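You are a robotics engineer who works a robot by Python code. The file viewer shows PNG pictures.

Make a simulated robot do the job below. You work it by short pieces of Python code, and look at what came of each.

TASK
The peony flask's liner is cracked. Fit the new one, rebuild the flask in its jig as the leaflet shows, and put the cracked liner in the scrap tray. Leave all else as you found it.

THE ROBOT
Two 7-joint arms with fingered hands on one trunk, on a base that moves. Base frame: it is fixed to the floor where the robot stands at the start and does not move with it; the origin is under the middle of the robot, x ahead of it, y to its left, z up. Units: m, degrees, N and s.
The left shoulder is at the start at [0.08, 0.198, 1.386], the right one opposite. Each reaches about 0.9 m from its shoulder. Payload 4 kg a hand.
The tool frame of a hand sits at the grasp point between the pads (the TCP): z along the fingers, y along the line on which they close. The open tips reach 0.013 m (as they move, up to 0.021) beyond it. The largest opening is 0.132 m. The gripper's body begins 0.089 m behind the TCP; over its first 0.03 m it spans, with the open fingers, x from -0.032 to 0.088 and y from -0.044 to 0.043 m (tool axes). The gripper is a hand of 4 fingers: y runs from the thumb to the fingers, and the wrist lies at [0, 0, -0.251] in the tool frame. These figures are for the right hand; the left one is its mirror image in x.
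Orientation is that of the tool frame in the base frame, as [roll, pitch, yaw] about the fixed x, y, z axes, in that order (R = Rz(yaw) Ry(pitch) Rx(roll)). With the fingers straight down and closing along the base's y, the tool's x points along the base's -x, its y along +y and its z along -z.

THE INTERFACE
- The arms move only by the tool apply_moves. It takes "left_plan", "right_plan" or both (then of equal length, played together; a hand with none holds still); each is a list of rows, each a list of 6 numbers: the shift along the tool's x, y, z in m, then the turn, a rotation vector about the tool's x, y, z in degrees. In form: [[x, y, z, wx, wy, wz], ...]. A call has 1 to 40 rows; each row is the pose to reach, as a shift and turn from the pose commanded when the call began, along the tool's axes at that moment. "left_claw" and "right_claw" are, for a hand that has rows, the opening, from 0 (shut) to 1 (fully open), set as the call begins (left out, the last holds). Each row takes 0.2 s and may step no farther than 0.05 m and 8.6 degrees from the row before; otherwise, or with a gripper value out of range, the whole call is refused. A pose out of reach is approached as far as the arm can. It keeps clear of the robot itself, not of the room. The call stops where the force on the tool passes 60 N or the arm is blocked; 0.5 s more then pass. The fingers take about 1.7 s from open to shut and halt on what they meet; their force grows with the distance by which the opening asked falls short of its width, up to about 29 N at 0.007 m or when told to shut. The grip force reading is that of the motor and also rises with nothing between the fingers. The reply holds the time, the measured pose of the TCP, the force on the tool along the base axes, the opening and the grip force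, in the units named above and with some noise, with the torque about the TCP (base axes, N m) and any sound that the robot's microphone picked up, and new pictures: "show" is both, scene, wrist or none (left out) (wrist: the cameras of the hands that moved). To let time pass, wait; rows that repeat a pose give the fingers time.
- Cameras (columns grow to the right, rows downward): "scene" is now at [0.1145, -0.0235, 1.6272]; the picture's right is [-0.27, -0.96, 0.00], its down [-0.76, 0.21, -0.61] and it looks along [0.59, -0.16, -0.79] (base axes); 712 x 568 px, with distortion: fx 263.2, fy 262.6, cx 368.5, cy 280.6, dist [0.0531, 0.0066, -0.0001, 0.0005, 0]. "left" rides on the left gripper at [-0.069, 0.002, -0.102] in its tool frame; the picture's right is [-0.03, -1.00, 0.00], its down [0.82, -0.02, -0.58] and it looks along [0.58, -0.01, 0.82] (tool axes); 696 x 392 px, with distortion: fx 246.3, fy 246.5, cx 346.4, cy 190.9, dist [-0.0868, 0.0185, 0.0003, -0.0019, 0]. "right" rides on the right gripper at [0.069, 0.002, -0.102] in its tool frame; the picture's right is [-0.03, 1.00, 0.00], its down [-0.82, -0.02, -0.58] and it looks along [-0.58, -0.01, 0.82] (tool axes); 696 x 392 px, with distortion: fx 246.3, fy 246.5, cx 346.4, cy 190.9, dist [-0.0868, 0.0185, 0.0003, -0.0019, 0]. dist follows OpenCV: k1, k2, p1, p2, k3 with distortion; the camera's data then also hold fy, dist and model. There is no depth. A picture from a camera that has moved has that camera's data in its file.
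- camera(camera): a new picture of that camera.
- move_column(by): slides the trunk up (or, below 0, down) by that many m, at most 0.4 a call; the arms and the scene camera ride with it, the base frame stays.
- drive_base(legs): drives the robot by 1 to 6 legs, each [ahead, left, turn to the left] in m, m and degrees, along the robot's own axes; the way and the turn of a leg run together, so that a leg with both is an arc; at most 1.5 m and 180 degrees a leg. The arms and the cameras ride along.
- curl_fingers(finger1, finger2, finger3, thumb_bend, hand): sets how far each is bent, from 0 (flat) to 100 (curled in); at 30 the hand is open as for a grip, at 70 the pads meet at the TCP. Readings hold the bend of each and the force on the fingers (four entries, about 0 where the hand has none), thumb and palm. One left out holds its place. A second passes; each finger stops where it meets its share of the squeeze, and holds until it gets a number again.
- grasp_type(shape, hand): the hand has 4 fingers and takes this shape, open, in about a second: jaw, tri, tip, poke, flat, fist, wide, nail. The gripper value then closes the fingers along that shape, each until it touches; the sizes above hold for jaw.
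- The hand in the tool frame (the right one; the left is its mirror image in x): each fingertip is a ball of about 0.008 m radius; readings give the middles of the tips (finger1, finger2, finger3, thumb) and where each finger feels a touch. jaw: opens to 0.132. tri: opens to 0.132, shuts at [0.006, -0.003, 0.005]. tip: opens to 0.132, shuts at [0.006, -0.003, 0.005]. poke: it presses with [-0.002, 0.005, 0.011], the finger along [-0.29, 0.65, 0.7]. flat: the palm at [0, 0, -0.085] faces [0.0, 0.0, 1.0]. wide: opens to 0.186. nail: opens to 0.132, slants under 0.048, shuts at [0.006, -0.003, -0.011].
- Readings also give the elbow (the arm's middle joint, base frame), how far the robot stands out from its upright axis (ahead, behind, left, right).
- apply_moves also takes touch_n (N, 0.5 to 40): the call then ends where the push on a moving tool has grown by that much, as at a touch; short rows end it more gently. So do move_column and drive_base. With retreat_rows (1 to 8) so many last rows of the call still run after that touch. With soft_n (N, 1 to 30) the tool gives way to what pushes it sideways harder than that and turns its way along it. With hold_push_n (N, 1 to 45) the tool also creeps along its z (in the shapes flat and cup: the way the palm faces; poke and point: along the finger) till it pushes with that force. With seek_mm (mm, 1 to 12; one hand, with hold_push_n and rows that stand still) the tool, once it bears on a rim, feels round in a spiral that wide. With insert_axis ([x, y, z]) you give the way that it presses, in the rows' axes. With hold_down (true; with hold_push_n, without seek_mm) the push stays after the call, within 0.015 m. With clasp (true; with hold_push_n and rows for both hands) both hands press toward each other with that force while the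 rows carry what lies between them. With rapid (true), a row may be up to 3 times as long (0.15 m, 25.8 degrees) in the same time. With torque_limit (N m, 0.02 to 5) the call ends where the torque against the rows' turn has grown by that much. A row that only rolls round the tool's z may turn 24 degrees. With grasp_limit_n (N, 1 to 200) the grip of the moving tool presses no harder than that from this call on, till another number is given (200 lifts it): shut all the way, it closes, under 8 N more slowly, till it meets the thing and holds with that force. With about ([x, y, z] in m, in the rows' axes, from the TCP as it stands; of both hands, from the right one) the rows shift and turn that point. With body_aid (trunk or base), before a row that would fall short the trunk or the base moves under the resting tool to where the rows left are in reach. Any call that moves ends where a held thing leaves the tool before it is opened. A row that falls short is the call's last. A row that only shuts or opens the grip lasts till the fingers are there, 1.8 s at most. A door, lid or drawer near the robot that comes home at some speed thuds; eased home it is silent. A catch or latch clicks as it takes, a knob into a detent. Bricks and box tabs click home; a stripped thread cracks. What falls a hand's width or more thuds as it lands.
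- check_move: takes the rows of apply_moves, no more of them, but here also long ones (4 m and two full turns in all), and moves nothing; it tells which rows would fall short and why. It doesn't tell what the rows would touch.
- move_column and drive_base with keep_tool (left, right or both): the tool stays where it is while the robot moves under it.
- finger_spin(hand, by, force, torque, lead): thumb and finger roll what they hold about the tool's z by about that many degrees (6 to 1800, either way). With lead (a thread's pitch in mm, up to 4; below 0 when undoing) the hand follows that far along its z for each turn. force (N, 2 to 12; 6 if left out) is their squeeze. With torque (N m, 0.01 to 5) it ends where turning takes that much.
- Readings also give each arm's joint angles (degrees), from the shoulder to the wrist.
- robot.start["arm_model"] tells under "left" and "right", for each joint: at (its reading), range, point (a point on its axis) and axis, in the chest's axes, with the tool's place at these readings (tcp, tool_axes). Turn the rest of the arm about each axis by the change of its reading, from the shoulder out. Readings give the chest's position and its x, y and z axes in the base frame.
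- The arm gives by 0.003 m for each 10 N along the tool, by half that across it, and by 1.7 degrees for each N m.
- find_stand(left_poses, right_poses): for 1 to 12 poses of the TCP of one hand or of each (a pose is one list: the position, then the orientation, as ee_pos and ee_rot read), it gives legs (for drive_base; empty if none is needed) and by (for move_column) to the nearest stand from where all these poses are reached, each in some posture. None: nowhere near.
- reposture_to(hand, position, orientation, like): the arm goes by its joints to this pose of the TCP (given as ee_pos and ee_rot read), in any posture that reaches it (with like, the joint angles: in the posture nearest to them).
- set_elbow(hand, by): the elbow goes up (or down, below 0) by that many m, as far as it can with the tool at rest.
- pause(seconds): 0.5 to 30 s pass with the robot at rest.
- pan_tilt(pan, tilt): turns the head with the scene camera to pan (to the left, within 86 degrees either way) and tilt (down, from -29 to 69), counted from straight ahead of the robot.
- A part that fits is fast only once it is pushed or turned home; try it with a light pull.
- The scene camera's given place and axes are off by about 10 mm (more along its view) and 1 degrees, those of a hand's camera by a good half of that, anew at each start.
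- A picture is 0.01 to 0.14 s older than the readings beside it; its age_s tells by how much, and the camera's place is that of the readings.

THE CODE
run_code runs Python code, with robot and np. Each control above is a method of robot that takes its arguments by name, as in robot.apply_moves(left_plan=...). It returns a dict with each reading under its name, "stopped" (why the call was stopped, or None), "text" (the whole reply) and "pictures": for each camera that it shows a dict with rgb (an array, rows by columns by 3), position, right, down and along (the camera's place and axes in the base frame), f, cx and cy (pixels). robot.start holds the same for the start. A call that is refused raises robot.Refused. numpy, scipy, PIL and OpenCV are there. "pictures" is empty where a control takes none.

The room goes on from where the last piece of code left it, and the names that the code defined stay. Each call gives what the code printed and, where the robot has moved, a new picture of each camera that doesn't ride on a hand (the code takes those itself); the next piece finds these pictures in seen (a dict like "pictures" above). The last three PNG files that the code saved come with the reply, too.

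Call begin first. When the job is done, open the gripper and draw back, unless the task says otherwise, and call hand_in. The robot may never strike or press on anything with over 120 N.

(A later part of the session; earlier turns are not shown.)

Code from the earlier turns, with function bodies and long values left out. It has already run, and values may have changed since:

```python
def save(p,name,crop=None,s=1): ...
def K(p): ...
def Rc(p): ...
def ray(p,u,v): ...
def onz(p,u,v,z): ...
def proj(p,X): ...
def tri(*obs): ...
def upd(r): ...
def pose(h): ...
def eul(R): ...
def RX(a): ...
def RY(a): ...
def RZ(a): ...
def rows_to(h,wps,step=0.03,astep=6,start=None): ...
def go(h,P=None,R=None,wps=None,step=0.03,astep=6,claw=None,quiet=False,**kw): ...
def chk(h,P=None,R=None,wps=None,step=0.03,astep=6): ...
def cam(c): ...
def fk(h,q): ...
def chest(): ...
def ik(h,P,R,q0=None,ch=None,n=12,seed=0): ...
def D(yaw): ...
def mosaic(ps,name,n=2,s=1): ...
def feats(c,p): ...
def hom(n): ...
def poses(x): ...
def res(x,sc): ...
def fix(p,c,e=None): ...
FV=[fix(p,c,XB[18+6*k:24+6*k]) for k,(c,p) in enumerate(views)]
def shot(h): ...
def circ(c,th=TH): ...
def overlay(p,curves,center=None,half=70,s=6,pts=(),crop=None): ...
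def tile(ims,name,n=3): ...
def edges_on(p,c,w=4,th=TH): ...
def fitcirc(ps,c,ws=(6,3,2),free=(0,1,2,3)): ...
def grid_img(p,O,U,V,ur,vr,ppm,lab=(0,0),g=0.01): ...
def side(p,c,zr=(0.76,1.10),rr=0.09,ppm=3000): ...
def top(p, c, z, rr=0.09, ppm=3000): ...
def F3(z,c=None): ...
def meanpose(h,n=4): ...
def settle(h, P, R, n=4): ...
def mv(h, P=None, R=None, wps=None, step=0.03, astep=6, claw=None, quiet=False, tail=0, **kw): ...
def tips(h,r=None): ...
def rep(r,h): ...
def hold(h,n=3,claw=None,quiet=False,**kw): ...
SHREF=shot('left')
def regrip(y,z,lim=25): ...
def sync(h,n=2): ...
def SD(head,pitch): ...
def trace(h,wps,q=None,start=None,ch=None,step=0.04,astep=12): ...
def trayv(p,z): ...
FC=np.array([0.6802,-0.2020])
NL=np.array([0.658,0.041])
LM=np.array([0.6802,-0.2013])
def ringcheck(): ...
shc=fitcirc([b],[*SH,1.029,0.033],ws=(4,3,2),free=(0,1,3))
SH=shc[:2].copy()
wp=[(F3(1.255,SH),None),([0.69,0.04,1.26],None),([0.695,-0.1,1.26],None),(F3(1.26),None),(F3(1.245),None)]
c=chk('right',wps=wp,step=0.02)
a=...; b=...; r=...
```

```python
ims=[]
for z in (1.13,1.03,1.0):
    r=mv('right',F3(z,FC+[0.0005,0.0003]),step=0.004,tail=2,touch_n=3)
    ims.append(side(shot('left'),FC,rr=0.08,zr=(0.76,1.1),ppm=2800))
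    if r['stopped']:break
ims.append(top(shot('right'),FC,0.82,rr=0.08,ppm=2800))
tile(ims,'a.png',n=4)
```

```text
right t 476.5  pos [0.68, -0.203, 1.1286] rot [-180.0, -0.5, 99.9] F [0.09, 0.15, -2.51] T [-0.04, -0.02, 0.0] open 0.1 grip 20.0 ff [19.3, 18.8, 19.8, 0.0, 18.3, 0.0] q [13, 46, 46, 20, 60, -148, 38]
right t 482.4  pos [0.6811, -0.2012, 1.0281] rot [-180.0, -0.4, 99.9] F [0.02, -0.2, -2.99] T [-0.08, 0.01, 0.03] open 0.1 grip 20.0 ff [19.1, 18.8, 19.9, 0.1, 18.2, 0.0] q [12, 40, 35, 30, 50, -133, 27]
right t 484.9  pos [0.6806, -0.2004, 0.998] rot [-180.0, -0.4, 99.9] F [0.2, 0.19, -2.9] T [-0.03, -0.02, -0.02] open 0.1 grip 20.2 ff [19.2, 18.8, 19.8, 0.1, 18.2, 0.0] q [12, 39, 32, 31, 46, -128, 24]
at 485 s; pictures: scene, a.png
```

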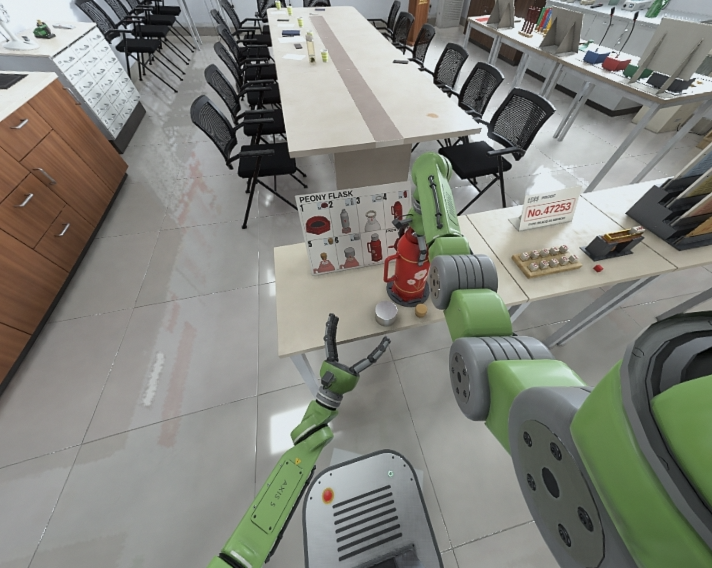

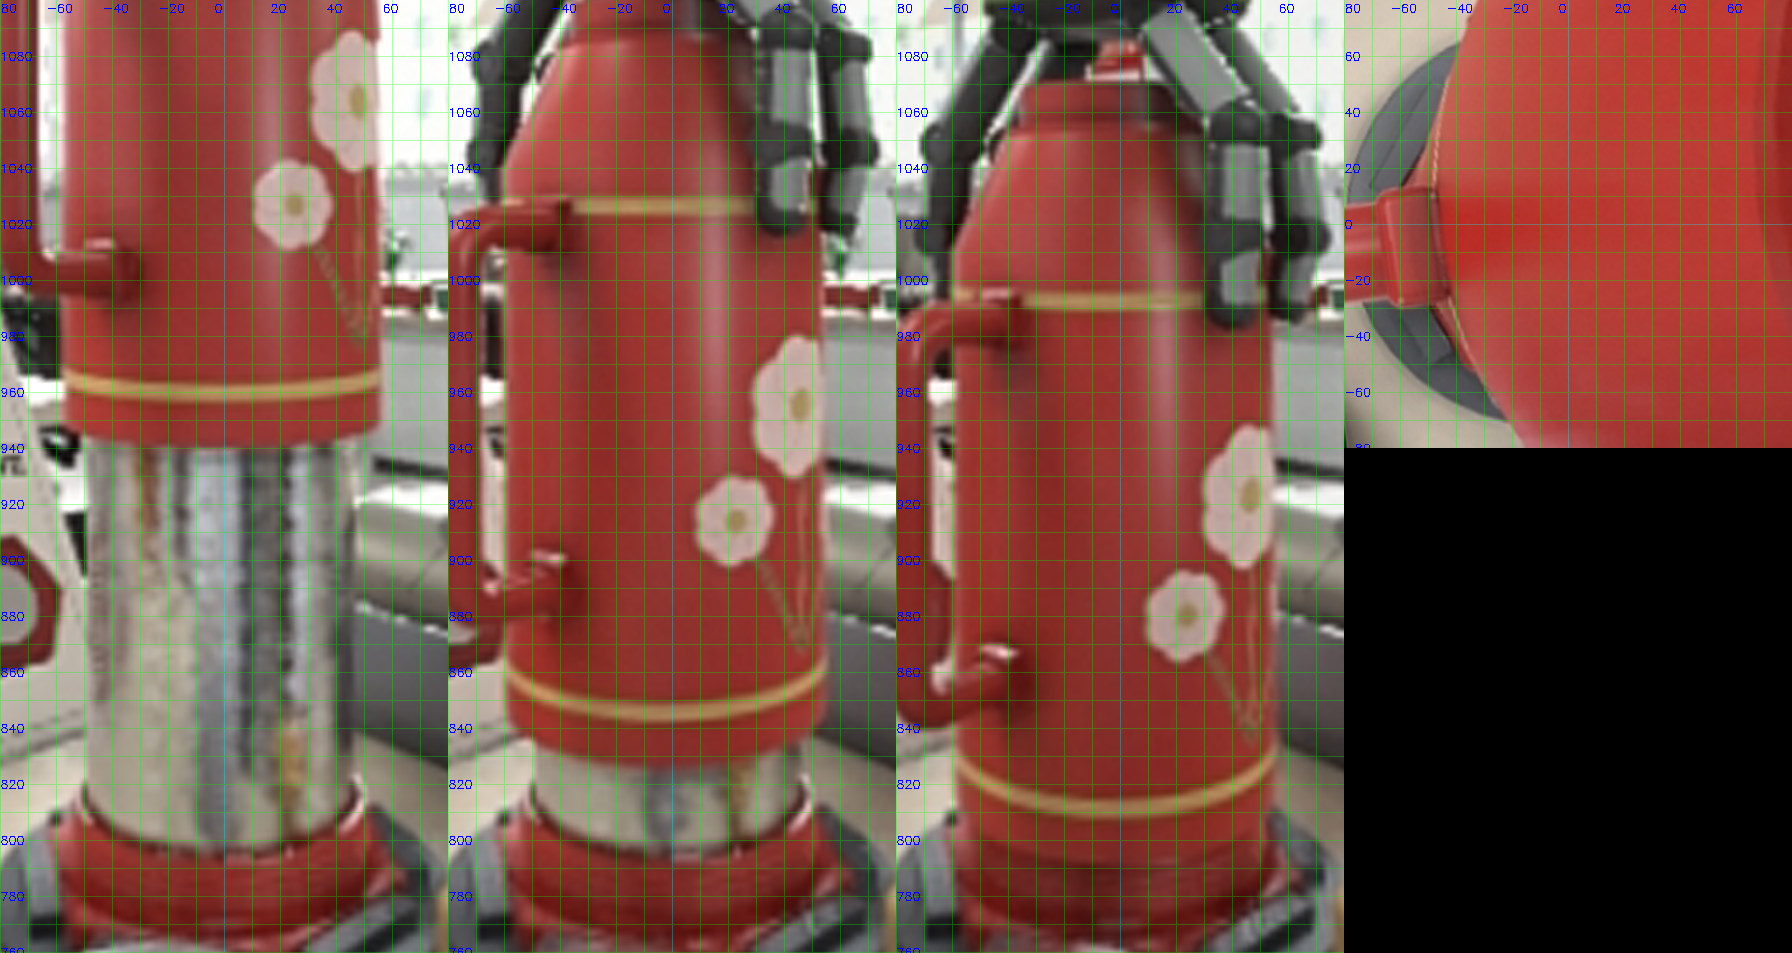

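```python
r=mv('right',F3(0.980,FC+[-0.0003,-0.0003]),step=0.001,touch_n=4)
r=hold('right',3)
tile([side(shot('left'),FC,rr=0.08,zr=(0.76,1.1),ppm=2800)],'a.png',n=4)
```

```text
!! ["stopped in row 16 (right hand): the force on the tool changed by as much as was asked; the commanded pose now lies on the row's line, as far along as the tool got"]
right t 488.7 STOP pos [0.6804, -0.2023, 0.9872] rot [-179.8, -0.7, 99.9] F [-0.7, -0.9, -1.7] T [0.01, 0.03, 0.02] open 0.1 grip 19.6 ff [19.0, 18.9, 20.5, 0.0, 18.6, 0.0] q [13, 40, 30, 31, 45, -126, 23]
right t 489.8  pos [0.6806, -0.2022, 0.9873] rot [-179.8, -0.6, 99.9] F [-1.17, -1.13, -1.51] T [-0.01, 0.08, 0.0] open 0.0999 grip 19.9 ff [18.9, 19.0, 20.6, 0.1, 18.9, 0.0] q [12, 40, 30, 31, 45, -126, 23]
   touch [[0.0187, 0.0532, 0.0053], [-0.0177, 0.0533, 0.0049], [-0.0183, -0.054, 0.006], [0.017, -0.0542, 0.0013]]
at 490 s; pictures: scene, a.png
```

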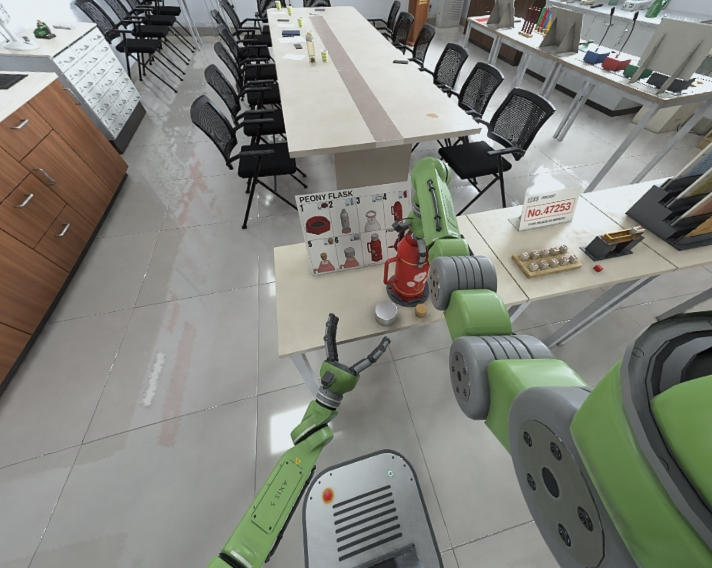

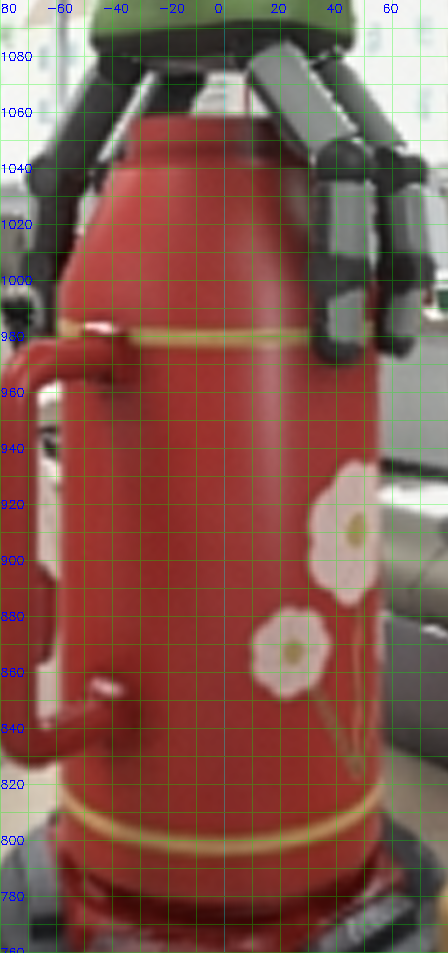

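```python
z=0.9858;yp=280;IN=0
C=FC+[-0.0005,-0.0005]
r=mv('right',F3(z,C),D(280),tail=2)
for y in (265,245,220,195,170,145):
    d=yp-y;yp=y
    z-=0.004*d/360
    r=mv('right',F3(z,C),D(y),astep=3,tail=2,torque_limit=0.5)
    if r['stopped']:break
    IN+=d
    fz=r['right_mean force'][2]
    z+=np.clip((fz-2)*0.0002,-0.0007,0.0007)
    print('   in',IN,'z',z)
tile([side(shot('left'),FC,rr=0.08,zr=(0.76,1.1),ppm=2800)],'a.png',n=4)
```

```text
right t 490.9  pos [0.6791, -0.2015, 0.9862] rot [-179.9, 0.2, 100.1] F [1.2, -1.6, 2.11] T [0.08, 0.1, 0.01] open 0.0999 grip 20.0 ff [19.6, 19.5, 20.3, 0.0, 17.9, 0.0] q [12, 39, 31, 32, 44, -126, 23]
right t 492.8  pos [0.6789, -0.202, 0.986] rot [180.0, 0.0, 85.2] F [-0.18, -1.71, 2.95] T [0.13, 0.26, 0.05] open 0.1 grip 19.7 ff [19.2, 19.1, 20.4, 0.0, 17.9, 0.1] q [12, 39, 32, 29, 44, -125, 36]
   in 15 z 0.9858233333333334
right t 494.8  pos [0.6785, -0.2017, 0.9859] rot [180.0, -0.1, 65.1] F [-0.18, -1.89, 2.27] T [0.13, 0.25, 0.08] open 0.1001 grip 19.4 ff [19.5, 19.3, 20.4, 0.1, 17.9, 0.0] q [12, 38, 36, 26, 43, -123, 56]
   in 35 z 0.9856551111111111
right t 497.0  pos [0.6793, -0.2013, 0.9855] rot [179.8, 0.1, 39.9] F [0.82, -1.76, 2.73] T [0.16, 0.01, 0.09] open 0.1001 grip 19.8 ff [20.0, 19.5, 19.9, 0.0, 17.6, 0.1] q [12, 37, 39, 22, 41, -120, 79]
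   in 60 z 0.9855233333333333
right t 499.3  pos [0.6792, -0.2029, 0.9853] rot [179.9, -0.2, 15.4] F [0.13, -1.1, 1.58] T [0.09, -0.04, 0.03] open 0.1001 grip 20.2 ff [20.0, 19.5, 20.0, 0.1, 17.9, 0.0] q [12, 37, 42, 18, 40, -119, 103]
   in 85 z 0.9851615555555555
right t 501.6  pos [0.6795, -0.2027, 0.9851] rot [-180.0, -0.4, -9.6] F [-0.82, -2.08, 2.0] T [0.02, -0.01, 0.08] open 0.1001 grip 19.9 ff [20.3, 19.8, 20.1, 0.0, 17.5, 0.0] q [12, 37, 43, 14, 39, -116, 126]
   in 110 z 0.9848837777777777
right t 503.9  pos [0.6789, -0.2024, 0.9858] rot [-180.0, -0.4, -34.9] F [0.22, -2.19, 1.25] T [0.01, -0.06, 0.07] open 0.1001 grip 19.5 ff [20.4, 19.6, 20.6, 0.1, 18.1, 0.0] q [12, 37, 44, 15, 39, -117, 152]
   in 135 z 0.9844559999999999
at 504 s; pictures: scene, a.png
```

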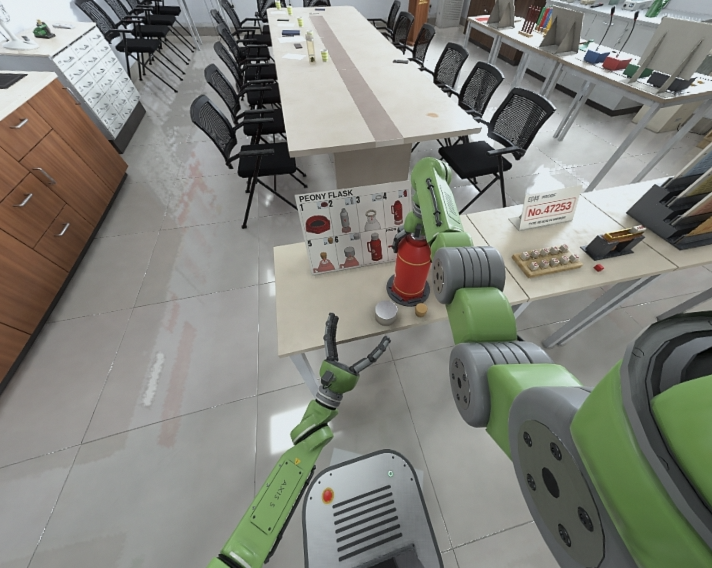

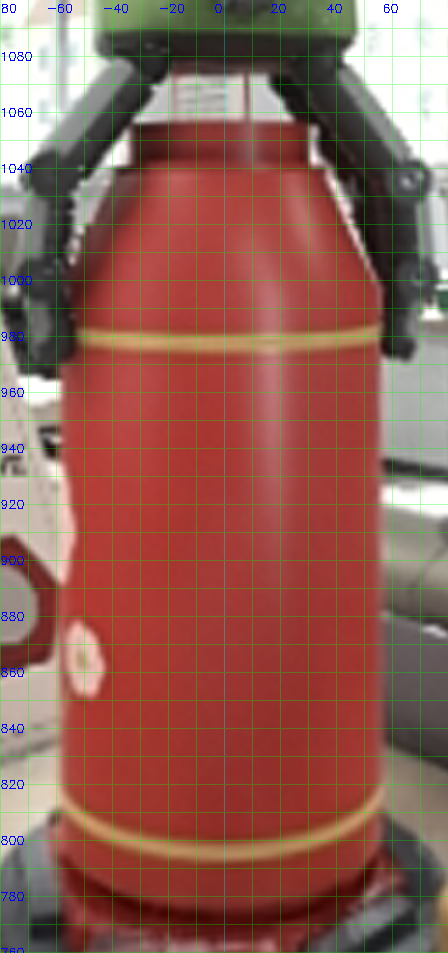

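```python
r=mv('right',F3(0.9875,C),step=0.001,tail=4)
fz=r['right_mean force'][2]
mv('right',F3(0.985,C),step=0.001,tail=1)
hold('right',6,claw=1.0)
mv('right',F3(1.07,C),step=0.015)
mv('right',wps=[(None,D(240)),(None,D(340)),(None,D(440))],astep=15,claw=0.70)
b=shot('right');a=shot('left')
tile([side(a,FC,rr=0.08,zr=(0.94,1.1),ppm=3400),top(b,FC,1.054,rr=0.06,ppm=4500)],'a.png',n=4)
```

```text
right t 505.4  pos [0.6775, -0.201, 0.9864] rot [179.9, -0.4, -34.9] F [0.78, -1.07, -5.86] T [-0.05, 0.01, 0.03] open 0.0996 grip 20.2 ff [20.1, 19.7, 21.2, 0.1, 18.2, 0.1] q [12, 36, 45, 15, 39, -118, 152]
right t 506.4  pos [0.6802, -0.2027, 0.9855] rot [179.9, -0.4, -34.9] F [-0.4, -1.5, -2.0] T [-0.05, -0.02, 0.06] open 0.0996 grip 20.1 ff [20.4, 19.8, 20.6, 0.0, 17.8, 0.0] q [12, 37, 44, 15, 39, -117, 152]
right t 509.5  pos [0.6804, -0.2028, 0.9855] rot [-180.0, -0.4, -34.9] F [-0.17, -0.14, -0.33] T [-0.01, -0.02, -0.01] open 0.1313 grip 0.1 ff [0.0, 0.0, 0.0, 0.0, 0.0, 0.0] q [12, 37, 44, 14, 39, -117, 152]
   touch None
right t 511.1  pos [0.6798, -0.2026, 1.0676] rot [-180.0, -0.4, -35.0] F [0.4, 0.3, -0.3] T [-0.01, 0.02, 0.02] open 0.1313 grip 0.1 ff [0.0, 0.0, 0.1, 0.0, 0.0, 0.0] q [12, 40, 51, 13, 47, -130, 160]
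right t 515.8  pos [0.6796, -0.202, 1.0684] rot [-179.5, -0.4, -99.7] F [1.1, 0.1, 0.2] T [-0.03, -0.01, -0.03] open 0.0932 grip 0.1 ff [0.0, 0.0, 0.0, 0.0, 0.1, 0.1] q [12, 46, 19, 51, 65, -154, -117]
at 516 s; pictures: scene, a.png
```

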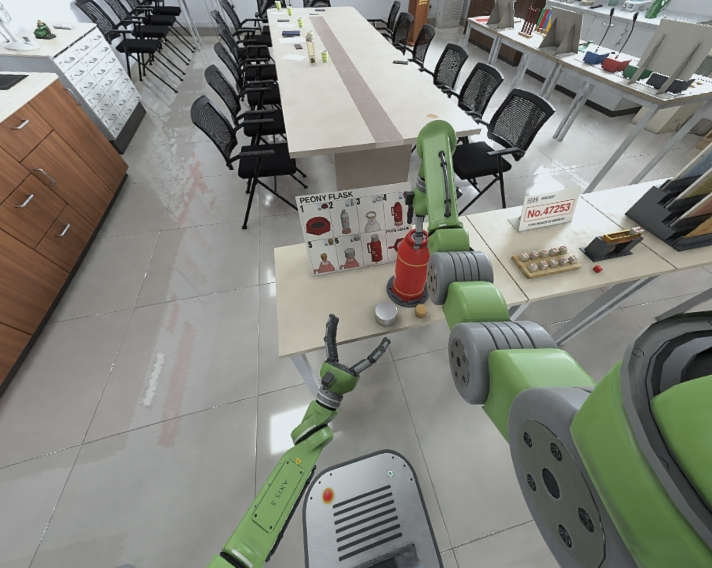

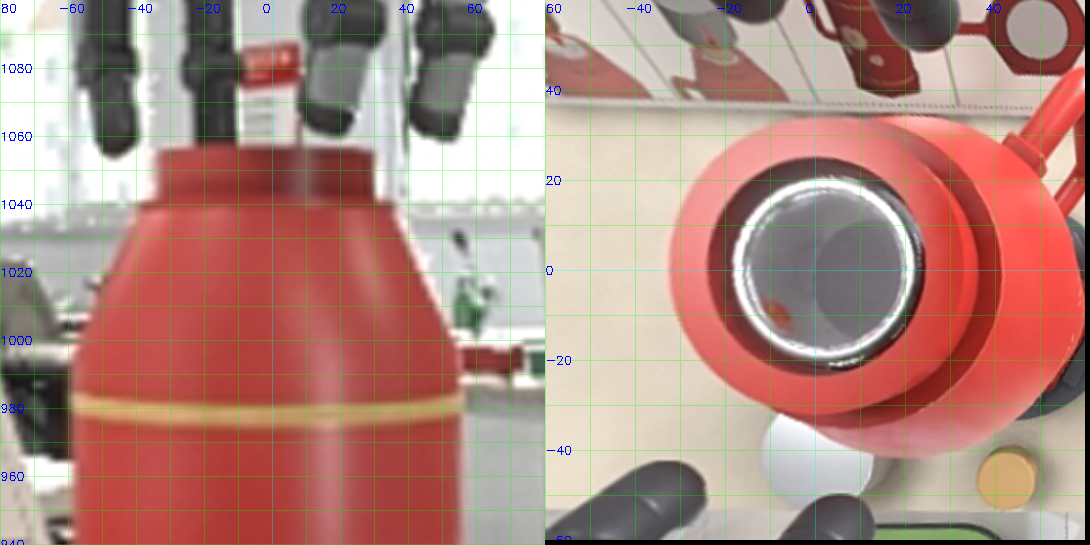

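```python
def stroke(z,ys,tl):
    global IN
    yp=ys[0]
    for y in ys[1:]:
        d=yp-y;yp=y
        z-=0.004*d/360
        r=mv('right',F3(z,C),D(y),astep=4,tail=2,torque_limit=tl)
        if r['stopped']:break
        IN+=d
        fz=r['right_mean force'][2]
        z+=np.clip((fz-1)*0.0002,-0.0007,0.0007)
        print('   in',IN,'z',round(z,4))
    return z
C=FC.copy()
mv('right',F3(1.0535,C),step=0.005,touch_n=4)
hold('right',6,claw=0,grasp_limit_n=25)
print(tips('right').mean(0))
z=stroke(1.0535,[440,400,350,300,250,200,150],0.5)
tile([side(shot('left'),FC,rr=0.12,zr=(0.76,1.1),ppm=2200)],'a.png',n=4)
```

```text
right t 517.0  pos [0.6807, -0.2021, 1.0514] rot [-179.5, -0.6, -100.0] F [0.0, 0.7, 0.3] T [-0.01, -0.04, 0.0] open 0.0932 grip 0.0 ff [0.0, 0.0, 0.0, 0.0, 0.0, 0.0] q [12, 47, 15, 52, 62, -150, -120]
right t 520.4  pos [0.6806, -0.2021, 1.0526] rot [-179.9, -0.3, -99.9] F [-0.69, 0.24, 0.17] T [0.16, 0.1, 0.01] open 0.0514 grip 24.8 ff [22.5, 24.0, 22.0, 0.1, 21.5, 0.0] q [12, 47, 15, 52, 62, -151, -120]
   touch [[0.0136, 0.0347, 0.0145], [-0.014, 0.0365, 0.0145], [-0.0143, -0.0334, 0.0135], [0.0161, -0.029, 0.0038]]
[ 0.6797 -0.2024  1.0469]
right t 522.9  pos [0.6808, -0.2021, 1.0522] rot [-179.8, -0.3, -139.8] F [0.22, -1.39, 0.65] T [0.21, 0.04, 0.05] open 0.0514 grip 24.8 ff [22.7, 23.8, 23.1, 0.1, 22.4, 0.0] q [12, 44, 23, 45, 59, -147, -83]
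   in 175 z 1.053
right t 526.0  pos [0.6784, -0.2024, 1.052] rot [-179.9, 0.4, 170.1] F [0.18, -2.24, 3.03] T [0.07, -0.07, 0.12] open 0.0514 grip 25.2 ff [22.3, 23.1, 23.5, 0.0, 22.9, 0.1] q [12, 41, 33, 36, 54, -141, -38]
   in 225 z 1.0528
right t 529.1  pos [0.6797, -0.2026, 1.0512] rot [-179.9, 0.7, 120.3] F [-0.34, -1.46, -0.31] T [-0.04, -0.08, 0.09] open 0.0514 grip 24.8 ff [22.5, 23.4, 23.4, 0.1, 22.9, 0.1] q [12, 39, 42, 26, 50, -135, 8]
   in 275 z 1.052
right t 532.2  pos [0.6793, -0.2014, 1.0523] rot [179.9, 0.4, 70.4] F [-2.22, -1.51, -0.05] T [-0.22, 0.05, 0.0] open 0.0512 grip 25.1 ff [22.3, 23.9, 23.9, 0.0, 23.7, 0.0] q [12, 39, 48, 16, 46, -129, 54]
   in 325 z 1.0513
right t 535.3  pos [0.678, -0.2022, 1.0512] rot [179.6, 0.0, 20.1] F [-1.98, -1.92, -0.22] T [-0.12, 0.21, 0.01] open 0.0512 grip 24.9 ff [22.6, 24.6, 24.4, 0.1, 23.6, 0.0] q [12, 39, 50, 13, 45, -127, 103]
   in 375 z 1.0505
right t 538.4  pos [0.6792, -0.2015, 1.0501] rot [179.6, -0.1, -29.9] F [-1.35, -1.43, 1.71] T [0.04, 0.21, 0.02] open 0.0512 grip 24.8 ff [22.9, 24.6, 24.4, 0.0, 23.5, 0.0] q [12, 40, 51, 10, 44, -126, 153]
   in 425 z 1.05
at 538 s; pictures: scene, a.png
```

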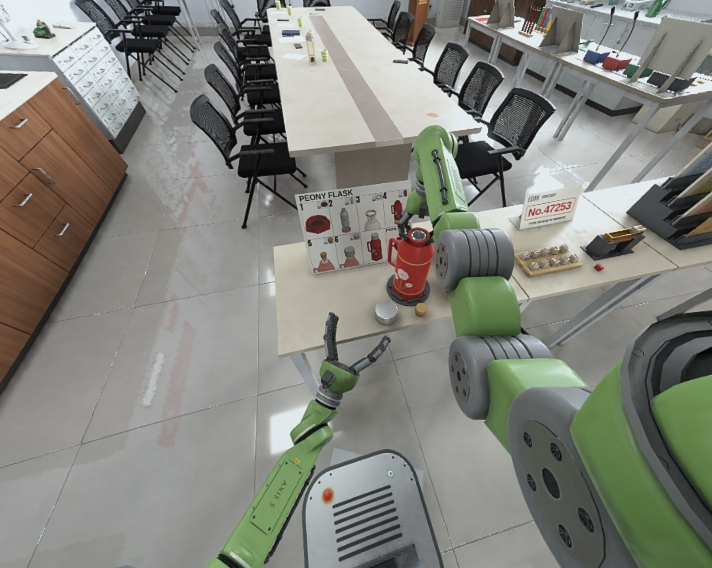

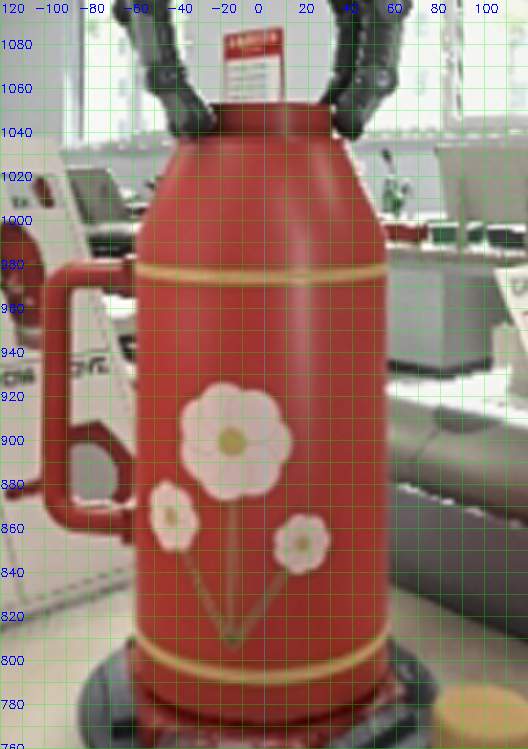

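```python
hold('right',4,claw=0.70,quiet=True)
mv('right',wps=[(F3(1.051,C),D(240)),(None,D(340)),(F3(1.0505,C),D(400))],astep=15)
hold('right',6,claw=0,grasp_limit_n=25)
z=stroke(1.050,[400,350,300,250,210,180],0.4)
hold('right',4,claw=0.70,quiet=True)
mv('right',wps=[(F3(z+0.001,C),D(270)),(F3(z+0.0005,C),D(380))],astep=15)
b=shot('right')
tile([side(shot('left'),FC,rr=0.12,zr=(0.76,1.1),ppm=2200),top(b,FC,0.96,rr=0.12,ppm=2200)],'a.png',n=4)
```

```text
right t 544.0  pos [0.68, -0.2008, 1.0507] rot [-179.5, -0.3, -140.0] F [0.5, 0.2, -0.4] T [-0.01, 0.02, 0.0] open 0.0936 grip 0.1 ff [0.1, 0.1, 0.0, 0.0, 0.0, 0.1] q [12, 47, 17, 51, 63, -152, -79]
right t 547.2  pos [0.68, -0.2008, 1.0505] rot [-179.7, -0.1, -140.2] F [0.2, 0.02, 0.14] T [0.16, 0.04, 0.01] open 0.0523 grip 24.8 ff [21.7, 22.0, 21.1, 0.0, 21.7, 0.0] q [12, 47, 17, 51, 63, -152, -78]
   touch [[0.0138, 0.0347, 0.0137], [-0.0136, 0.0339, 0.0146], [-0.0138, -0.0361, 0.014], [0.017, -0.0288, 0.0052]]
right t 550.3  pos [0.6799, -0.2008, 1.0502] rot [-179.8, 0.5, 170.1] F [0.93, -2.02, 0.73] T [-0.08, -0.08, 0.05] open 0.0526 grip 25.0 ff [21.6, 22.0, 21.3, 0.0, 22.5, 0.0] q [12, 44, 24, 45, 60, -148, -32]
   in 475 z 1.0494
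right t 553.4  pos [0.6785, -0.2014, 1.0489] rot [-179.9, 0.8, 120.1] F [0.89, -1.95, 0.71] T [0.0, -0.02, 0.12] open 0.0523 grip 24.5 ff [22.2, 22.6, 20.9, 0.1, 22.7, 0.0] q [12, 41, 31, 39, 56, -144, 14]
   in 525 z 1.0488
right t 556.7  pos [0.6795, -0.2027, 1.0477] rot [179.7, 0.6, 70.1] F [-1.39, -3.32, 4.23] T [-0.1, 0.18, 0.08] open 0.0523 grip 25.2 ff [22.5, 23.5, 21.9, 0.1, 22.6, 0.0] q [12, 40, 40, 29, 52, -138, 60]
   in 575 z 1.0489
right t 559.4  pos [0.6796, -0.2017, 1.0483] rot [179.4, 0.3, 30.2] F [-1.56, -2.23, 1.28] T [-0.2, 0.19, 0.08] open 0.0523 grip 25.5 ff [22.3, 24.2, 21.3, 0.1, 22.5, 0.0] q [12, 40, 46, 19, 48, -132, 96]
   in 615 z 1.0485
right t 561.4  pos [0.6788, -0.203, 1.0466] rot [179.4, 0.2, 0.4] F [-1.8, -1.54, 0.05] T [-0.08, 0.14, 0.04] open 0.0523 grip 25.1 ff [22.6, 23.8, 21.1, 0.0, 22.3, 0.0] q [12, 40, 50, 13, 46, -129, 124]
   in 645 z 1.048
right t 566.5  pos [0.6794, -0.2007, 1.0472] rot [-179.5, 0.1, -159.6] F [0.5, -0.1, 1.1] T [0.01, -0.03, 0.0] open 0.0925 grip 0.1 ff [0.0, 0.1, 0.0, 0.1, 0.1, 0.0] q [12, 45, 21, 48, 61, -150, -61]
at 566 s; pictures: scene, a.png
```

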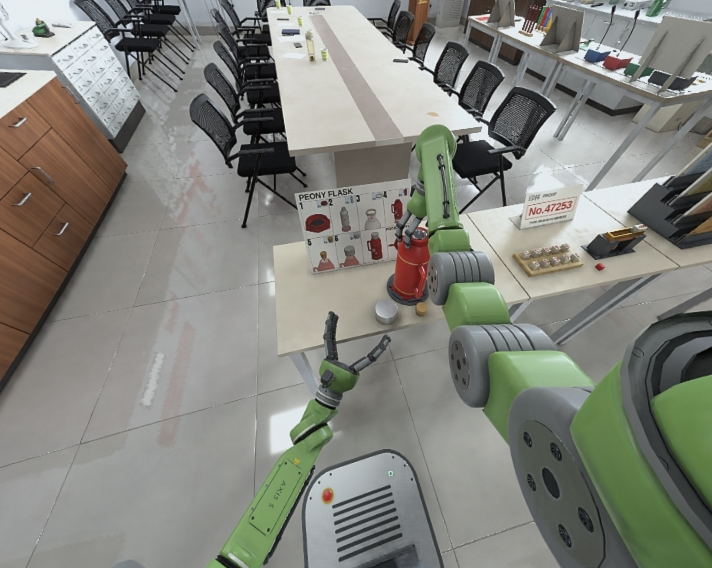

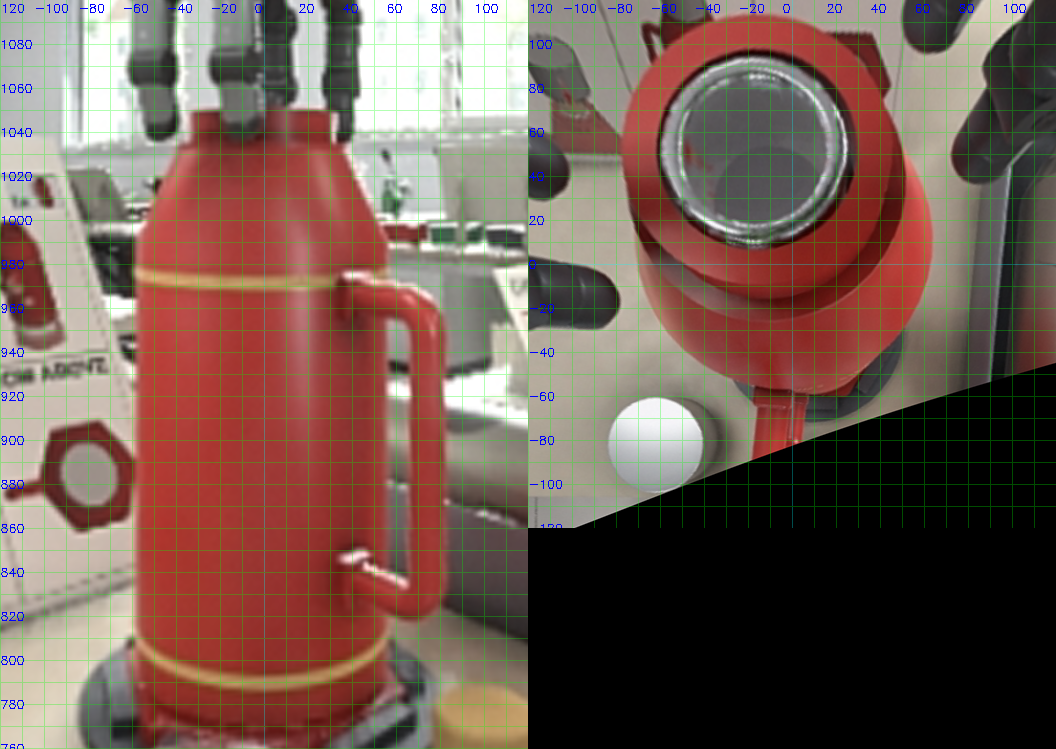

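```python
hold('right',6,claw=0,grasp_limit_n=25)
z=1.048;yp=380
for y in (355,335,322,312,304,298):
    d=yp-y;yp=y;z-=0.004*d/360
    r=mv('right',F3(z,C),D(y),astep=1.5,tail=3,torque_limit=0.8)
    print('   handle ~',174-(380-y))
    if r['stopped'] or r['right_wrist_torque'][2]>0.75: break
b=shot('right')
tile([side(SHREF,FC,rr=0.12,zr=(0.76,1.1),ppm=2200),side(shot('left'),FC,rr=0.12,zr=(0.76,1.1),ppm=2200),top(b,FC,0.96,rr=0.12,ppm=2200)],'a.png',n=4)
```

```text
right t 569.2  pos [0.6793, -0.2007, 1.047] rot [-179.7, 0.3, -159.9] F [-0.09, 0.01, 0.14] T [0.1, -0.06, 0.01] open 0.0523 grip 25.0 ff [21.3, 21.7, 21.7, 0.0, 20.4, 0.1] q [12, 45, 21, 47, 61, -150, -61]
   touch [[0.0138, 0.0344, 0.0136], [-0.0139, 0.035, 0.0135], [-0.014, -0.0348, 0.0139], [0.0159, -0.0301, 0.005]]
right t 573.3  pos [0.6792, -0.2009, 1.0467] rot [-179.6, 0.4, 175.2] F [0.83, -1.67, 0.75] T [-0.01, -0.13, 0.09] open 0.0523 grip 25.1 ff [21.5, 21.4, 22.7, 0.1, 21.3, 0.0] q [12, 44, 26, 44, 60, -148, -37]
   handle ~ 149
right t 576.8  pos [0.6792, -0.2007, 1.0467] rot [-179.7, 0.6, 155.4] F [-0.23, -1.97, 0.42] T [-0.02, -0.06, 0.09] open 0.0523 grip 25.0 ff [21.5, 21.6, 22.7, 0.1, 21.4, 0.0] q [12, 42, 30, 40, 58, -146, -19]
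   handle ~ 129
right t 579.3  pos [0.6798, -0.2043, 1.0464] rot [-179.7, 0.7, 142.7] F [0.9, -2.27, 0.74] T [-0.07, -0.08, 0.2] open 0.0523 grip 24.8 ff [21.9, 21.7, 23.6, 0.0, 21.6, 0.1] q [12, 42, 30, 40, 57, -145, -7]
   handle ~ 116
right t 581.4  pos [0.6798, -0.2047, 1.0463] rot [-179.8, 0.7, 132.9] F [0.57, -2.35, 0.22] T [-0.1, -0.02, 0.5] open 0.0523 grip 25.0 ff [22.7, 21.4, 24.7, 0.0, 21.4, 0.0] q [12, 41, 32, 38, 56, -144, 2]
   handle ~ 106
right t 583.3  pos [0.6797, -0.2044, 1.0463] rot [-179.8, 0.6, 125.2] F [0.47, -4.02, 0.09] T [-0.2, 0.02, 0.7] open 0.0523 grip 25.0 ff [22.7, 21.1, 26.2, 0.0, 21.4, 0.0] q [12, 41, 33, 37, 56, -143, 9]
   handle ~ 98
right t 585.4  pos [0.6798, -0.2041, 1.0462] rot [-179.9, 0.8, 120.3] F [-0.41, -3.26, 0.05] T [-0.07, -0.03, 1.09] open 0.0523 grip 24.8 ff [24.2, 21.3, 27.6, 0.1, 19.9, 0.1] q [12, 41, 34, 36, 55, -142, 13]
   handle ~ 92
at 585 s; pictures: scene, a.png
```

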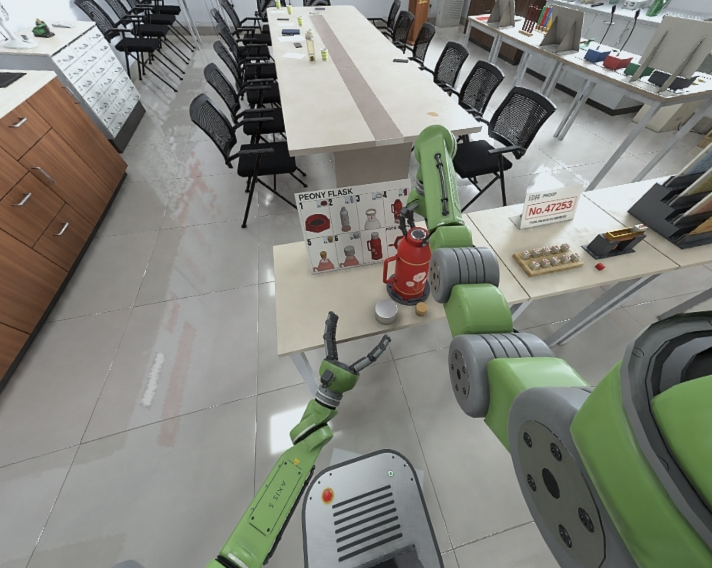

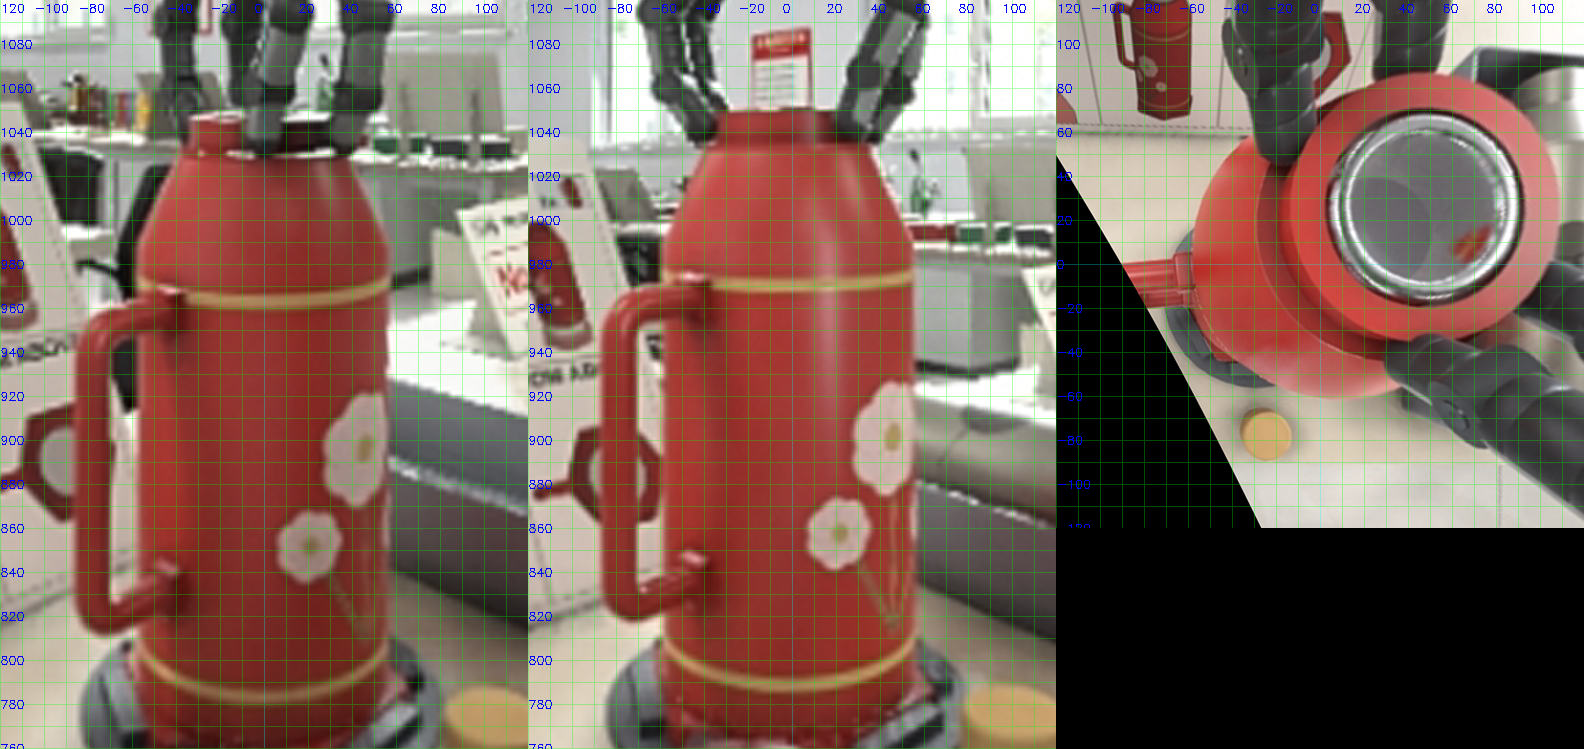

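```python
mv('right',None,D(300.5),tail=1)
hold('right',6,claw=0.75,quiet=True)
mv('right',F3(1.12),D(300),step=0.015)
mv('right',[0.68,-0.14,1.12],D(270),tail=2);h1=shot('right')
mv('right',[0.66,-0.2,1.19],D(360),tail=2,claw=1.0);h2=shot('right')
tile([top(h1,FC+[0,0.04],0.965,rr=0.08,ppm=3400),top(h2,FC+[0,0.04],0.965,rr=0.08,ppm=3400),top(FV[2],FC+[0,0.04],0.965,rr=0.08,ppm=3400),top(h1,FC+[0,0.04],0.795,rr=0.08,ppm=3400),top(h2,FC,1.048,rr=0.05,ppm=5400),side(shot('left'),FC,rr=0.08,zr=(0.75,0.87),ppm=3400)],'a.png')
```

```text
right t 585.9  pos [0.6801, -0.2041, 1.0462] rot [-179.9, 0.8, 120.8] F [0.2, -1.4, 0.1] T [-0.03, 0.0, 0.12] open 0.0523 grip 25.3 ff [22.1, 22.0, 23.5, 0.0, 20.6, 0.0] q [12, 41, 34, 36, 55, -142, 13]
right t 589.7  pos [0.6788, -0.2008, 1.1193] rot [179.8, 0.3, 120.2] F [-0.5, -0.7, -0.2] T [0.03, 0.0, -0.01] open 0.0993 grip 0.1 ff [0.0, 0.0, 0.0, 0.0, 0.0, 0.0] q [12, 45, 45, 24, 62, -150, 20]
right t 591.4  pos [0.6797, -0.1389, 1.1205] rot [179.8, 0.5, 90.0] F [0.5, 0.51, 0.45] T [0.0, 0.02, -0.02] open 0.0993 grip 0.0 ff [0.0, 0.0, 0.0, 0.0, 0.0, 0.0] q [6, 42, 56, 14, 57, -144, 51]
right t 594.9  pos [0.6574, -0.1991, 1.1886] rot [-179.8, 0.4, -179.9] F [-0.17, -0.17, 0.02] T [0.0, -0.02, -0.02] open 0.1309 grip 0.1 ff [0.0, 0.0, 0.0, 0.0, 0.0, 0.0] q [12, 46, 60, 13, 75, -165, -28]
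at 595 s; pictures: scene, a.png
```

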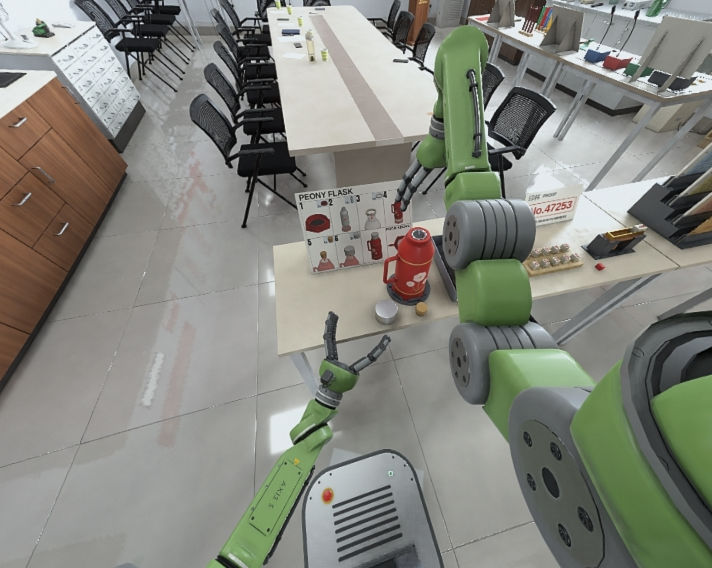

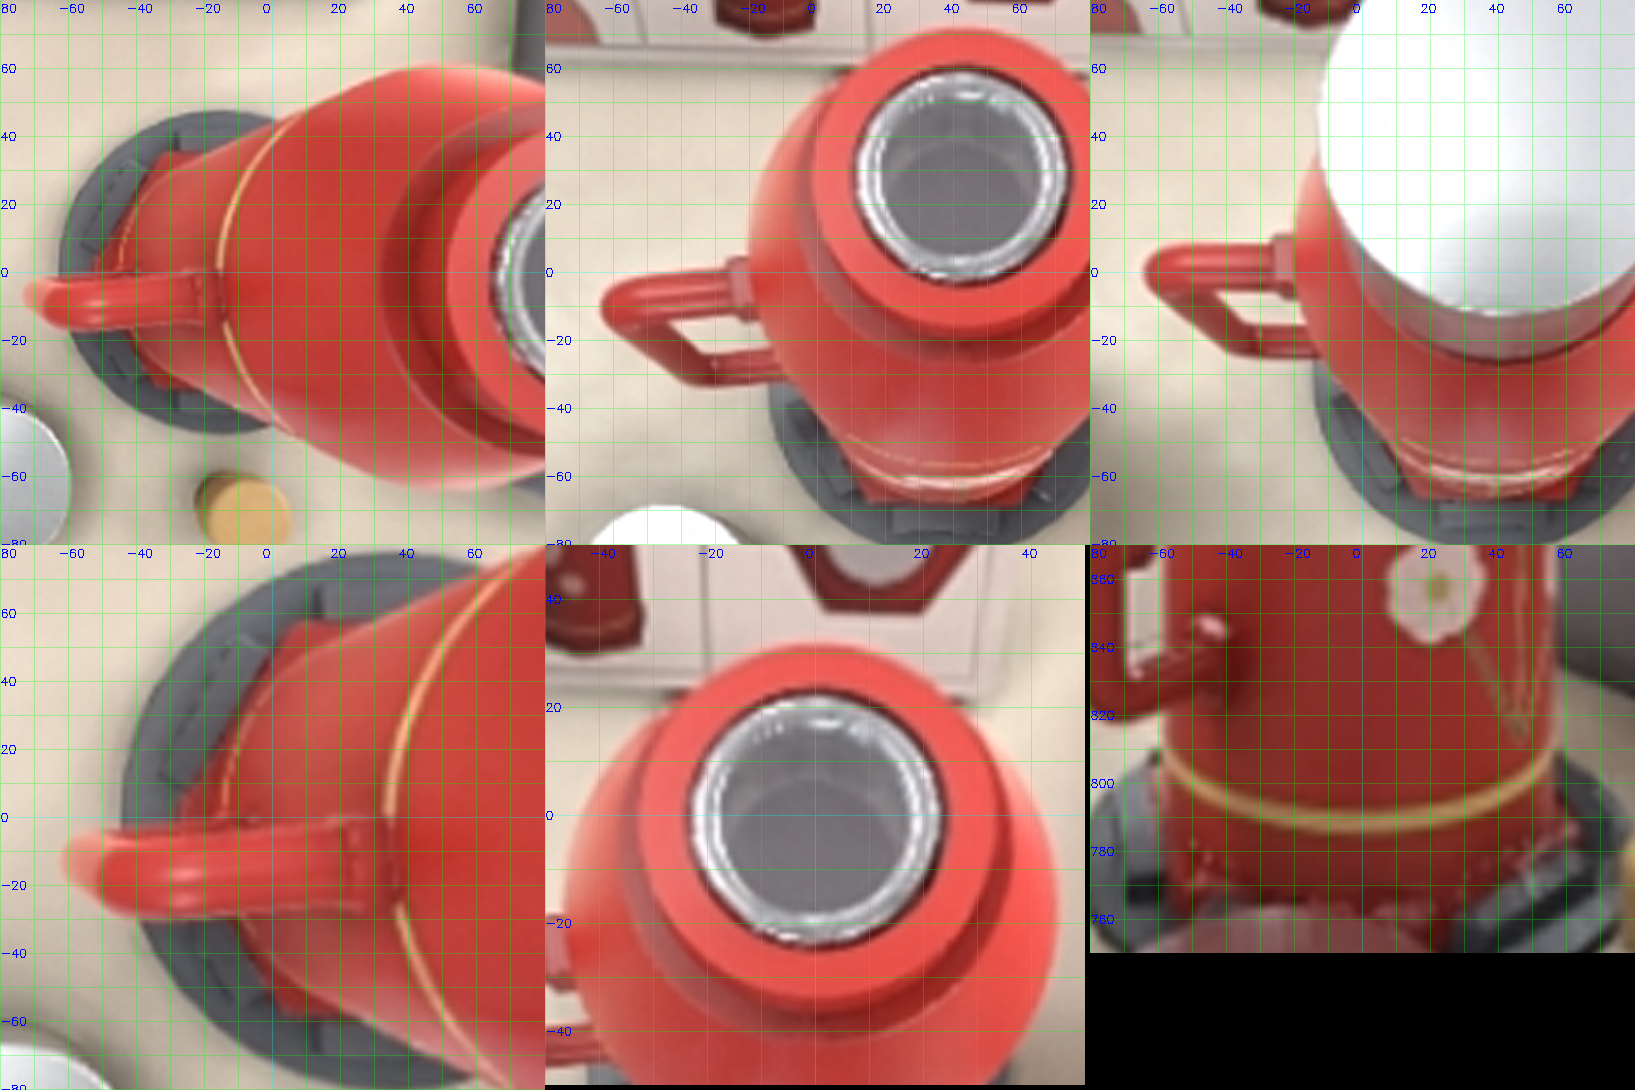

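```python
mv('right',wps=[(F3(1.09),D(315))],step=0.02,claw=0.72)
mv('right',F3(1.047),D(300),step=0.006,touch_n=4)
hold('right',6,claw=0,grasp_limit_n=25)
for y in (298,296.5,295,293.8,292.6,291.4,290.2,289):
    r=mv('right',None,D(y),astep=0.6,tail=3,torque_limit=0.5)
    if r['stopped'] or r['right_wrist_torque'][2]>1.25: break
b=shot('right')
tile([top(b,FC+[0,0.04],0.965,rr=0.08,ppm=3400),side(shot('left'),FC,rr=0.12,zr=(0.76,1.1),ppm=2200)],'a.png')
```

```text
right t 597.0  pos [0.6794, -0.2028, 1.0907] rot [-179.9, 0.6, 135.1] F [0.3, -0.3, -0.2] T [0.02, -0.03, 0.01] open 0.0913 grip 0.0 ff [0.0, 0.1, 0.0, 0.1, 0.1, 0.0] q [12, 42, 50, 17, 52, -138, -4]
right t 599.0  pos [0.6802, -0.2006, 1.0468] rot [179.9, 0.5, 120.1] F [-1.1, 0.6, 0.0] T [-0.04, 0.0, 0.01] open 0.0914 grip 0.1 ff [0.1, 0.0, 0.0, 0.0, 0.1, 0.1] q [12, 39, 47, 18, 47, -130, 5]
right t 602.2  pos [0.6803, -0.2006, 1.047] rot [179.8, 0.5, 120.0] F [-0.35, -0.07, 0.17] T [0.01, 0.01, -0.07] open 0.0504 grip 25.1 ff [24.4, 21.3, 23.6, 0.1, 21.2, 0.0] q [12, 39, 47, 18, 47, -130, 5]
   touch [[0.0174, 0.0271, 0.0063], [-0.0146, 0.0274, 0.0044], [-0.0173, -0.0304, 0.0058], [0.0158, -0.0308, 0.004]]
right t 604.5  pos [0.6803, -0.2003, 1.047] rot [179.9, 0.5, 118.8] F [-0.56, -1.47, 0.12] T [-0.08, -0.02, 0.4] open 0.0504 grip 25.0 ff [25.7, 20.1, 27.3, 0.1, 20.5, 0.0] q [12, 39, 47, 18, 47, -130, 6]
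right t 606.6  pos [0.68, -0.2001, 1.047] rot [179.9, 0.5, 117.9] F [0.89, -2.31, 0.74] T [-0.01, -0.07, 0.64] open 0.0505 grip 25.2 ff [28.3, 19.8, 28.3, 0.0, 19.8, 0.0] q [12, 39, 48, 17, 47, -130, 7]
right t 608.7  pos [0.6794, -0.2002, 1.0461] rot [179.9, 0.4, 116.9] F [1.33, -2.23, 0.36] T [-0.06, -0.05, 0.93] open 0.0499 grip 25.5 ff [29.6, 19.3, 29.7, 0.1, 19.5, 0.0] q [12, 39, 48, 17, 47, -130, 8]
right t 610.4  pos [0.6794, -0.2002, 1.0461] rot [179.9, 0.3, 116.0] F [1.27, -1.65, 0.03] T [-0.03, -0.03, 1.1] open 0.05 grip 24.4 ff [31.1, 19.4, 31.3, 0.0, 19.6, 0.0] q [12, 39, 48, 17, 47, -130, 9]
right t 611.9  pos [0.6791, -0.2002, 1.0461] rot [179.8, 0.3, 115.1] F [1.64, -0.71, 0.08] T [0.01, -0.05, 1.3] open 0.0499 grip 25.3 ff [32.5, 19.8, 32.2, 0.1, 18.6, 0.0] q [12, 39, 48, 17, 47, -130, 10]
at 612 s; pictures: scene, a.png
```

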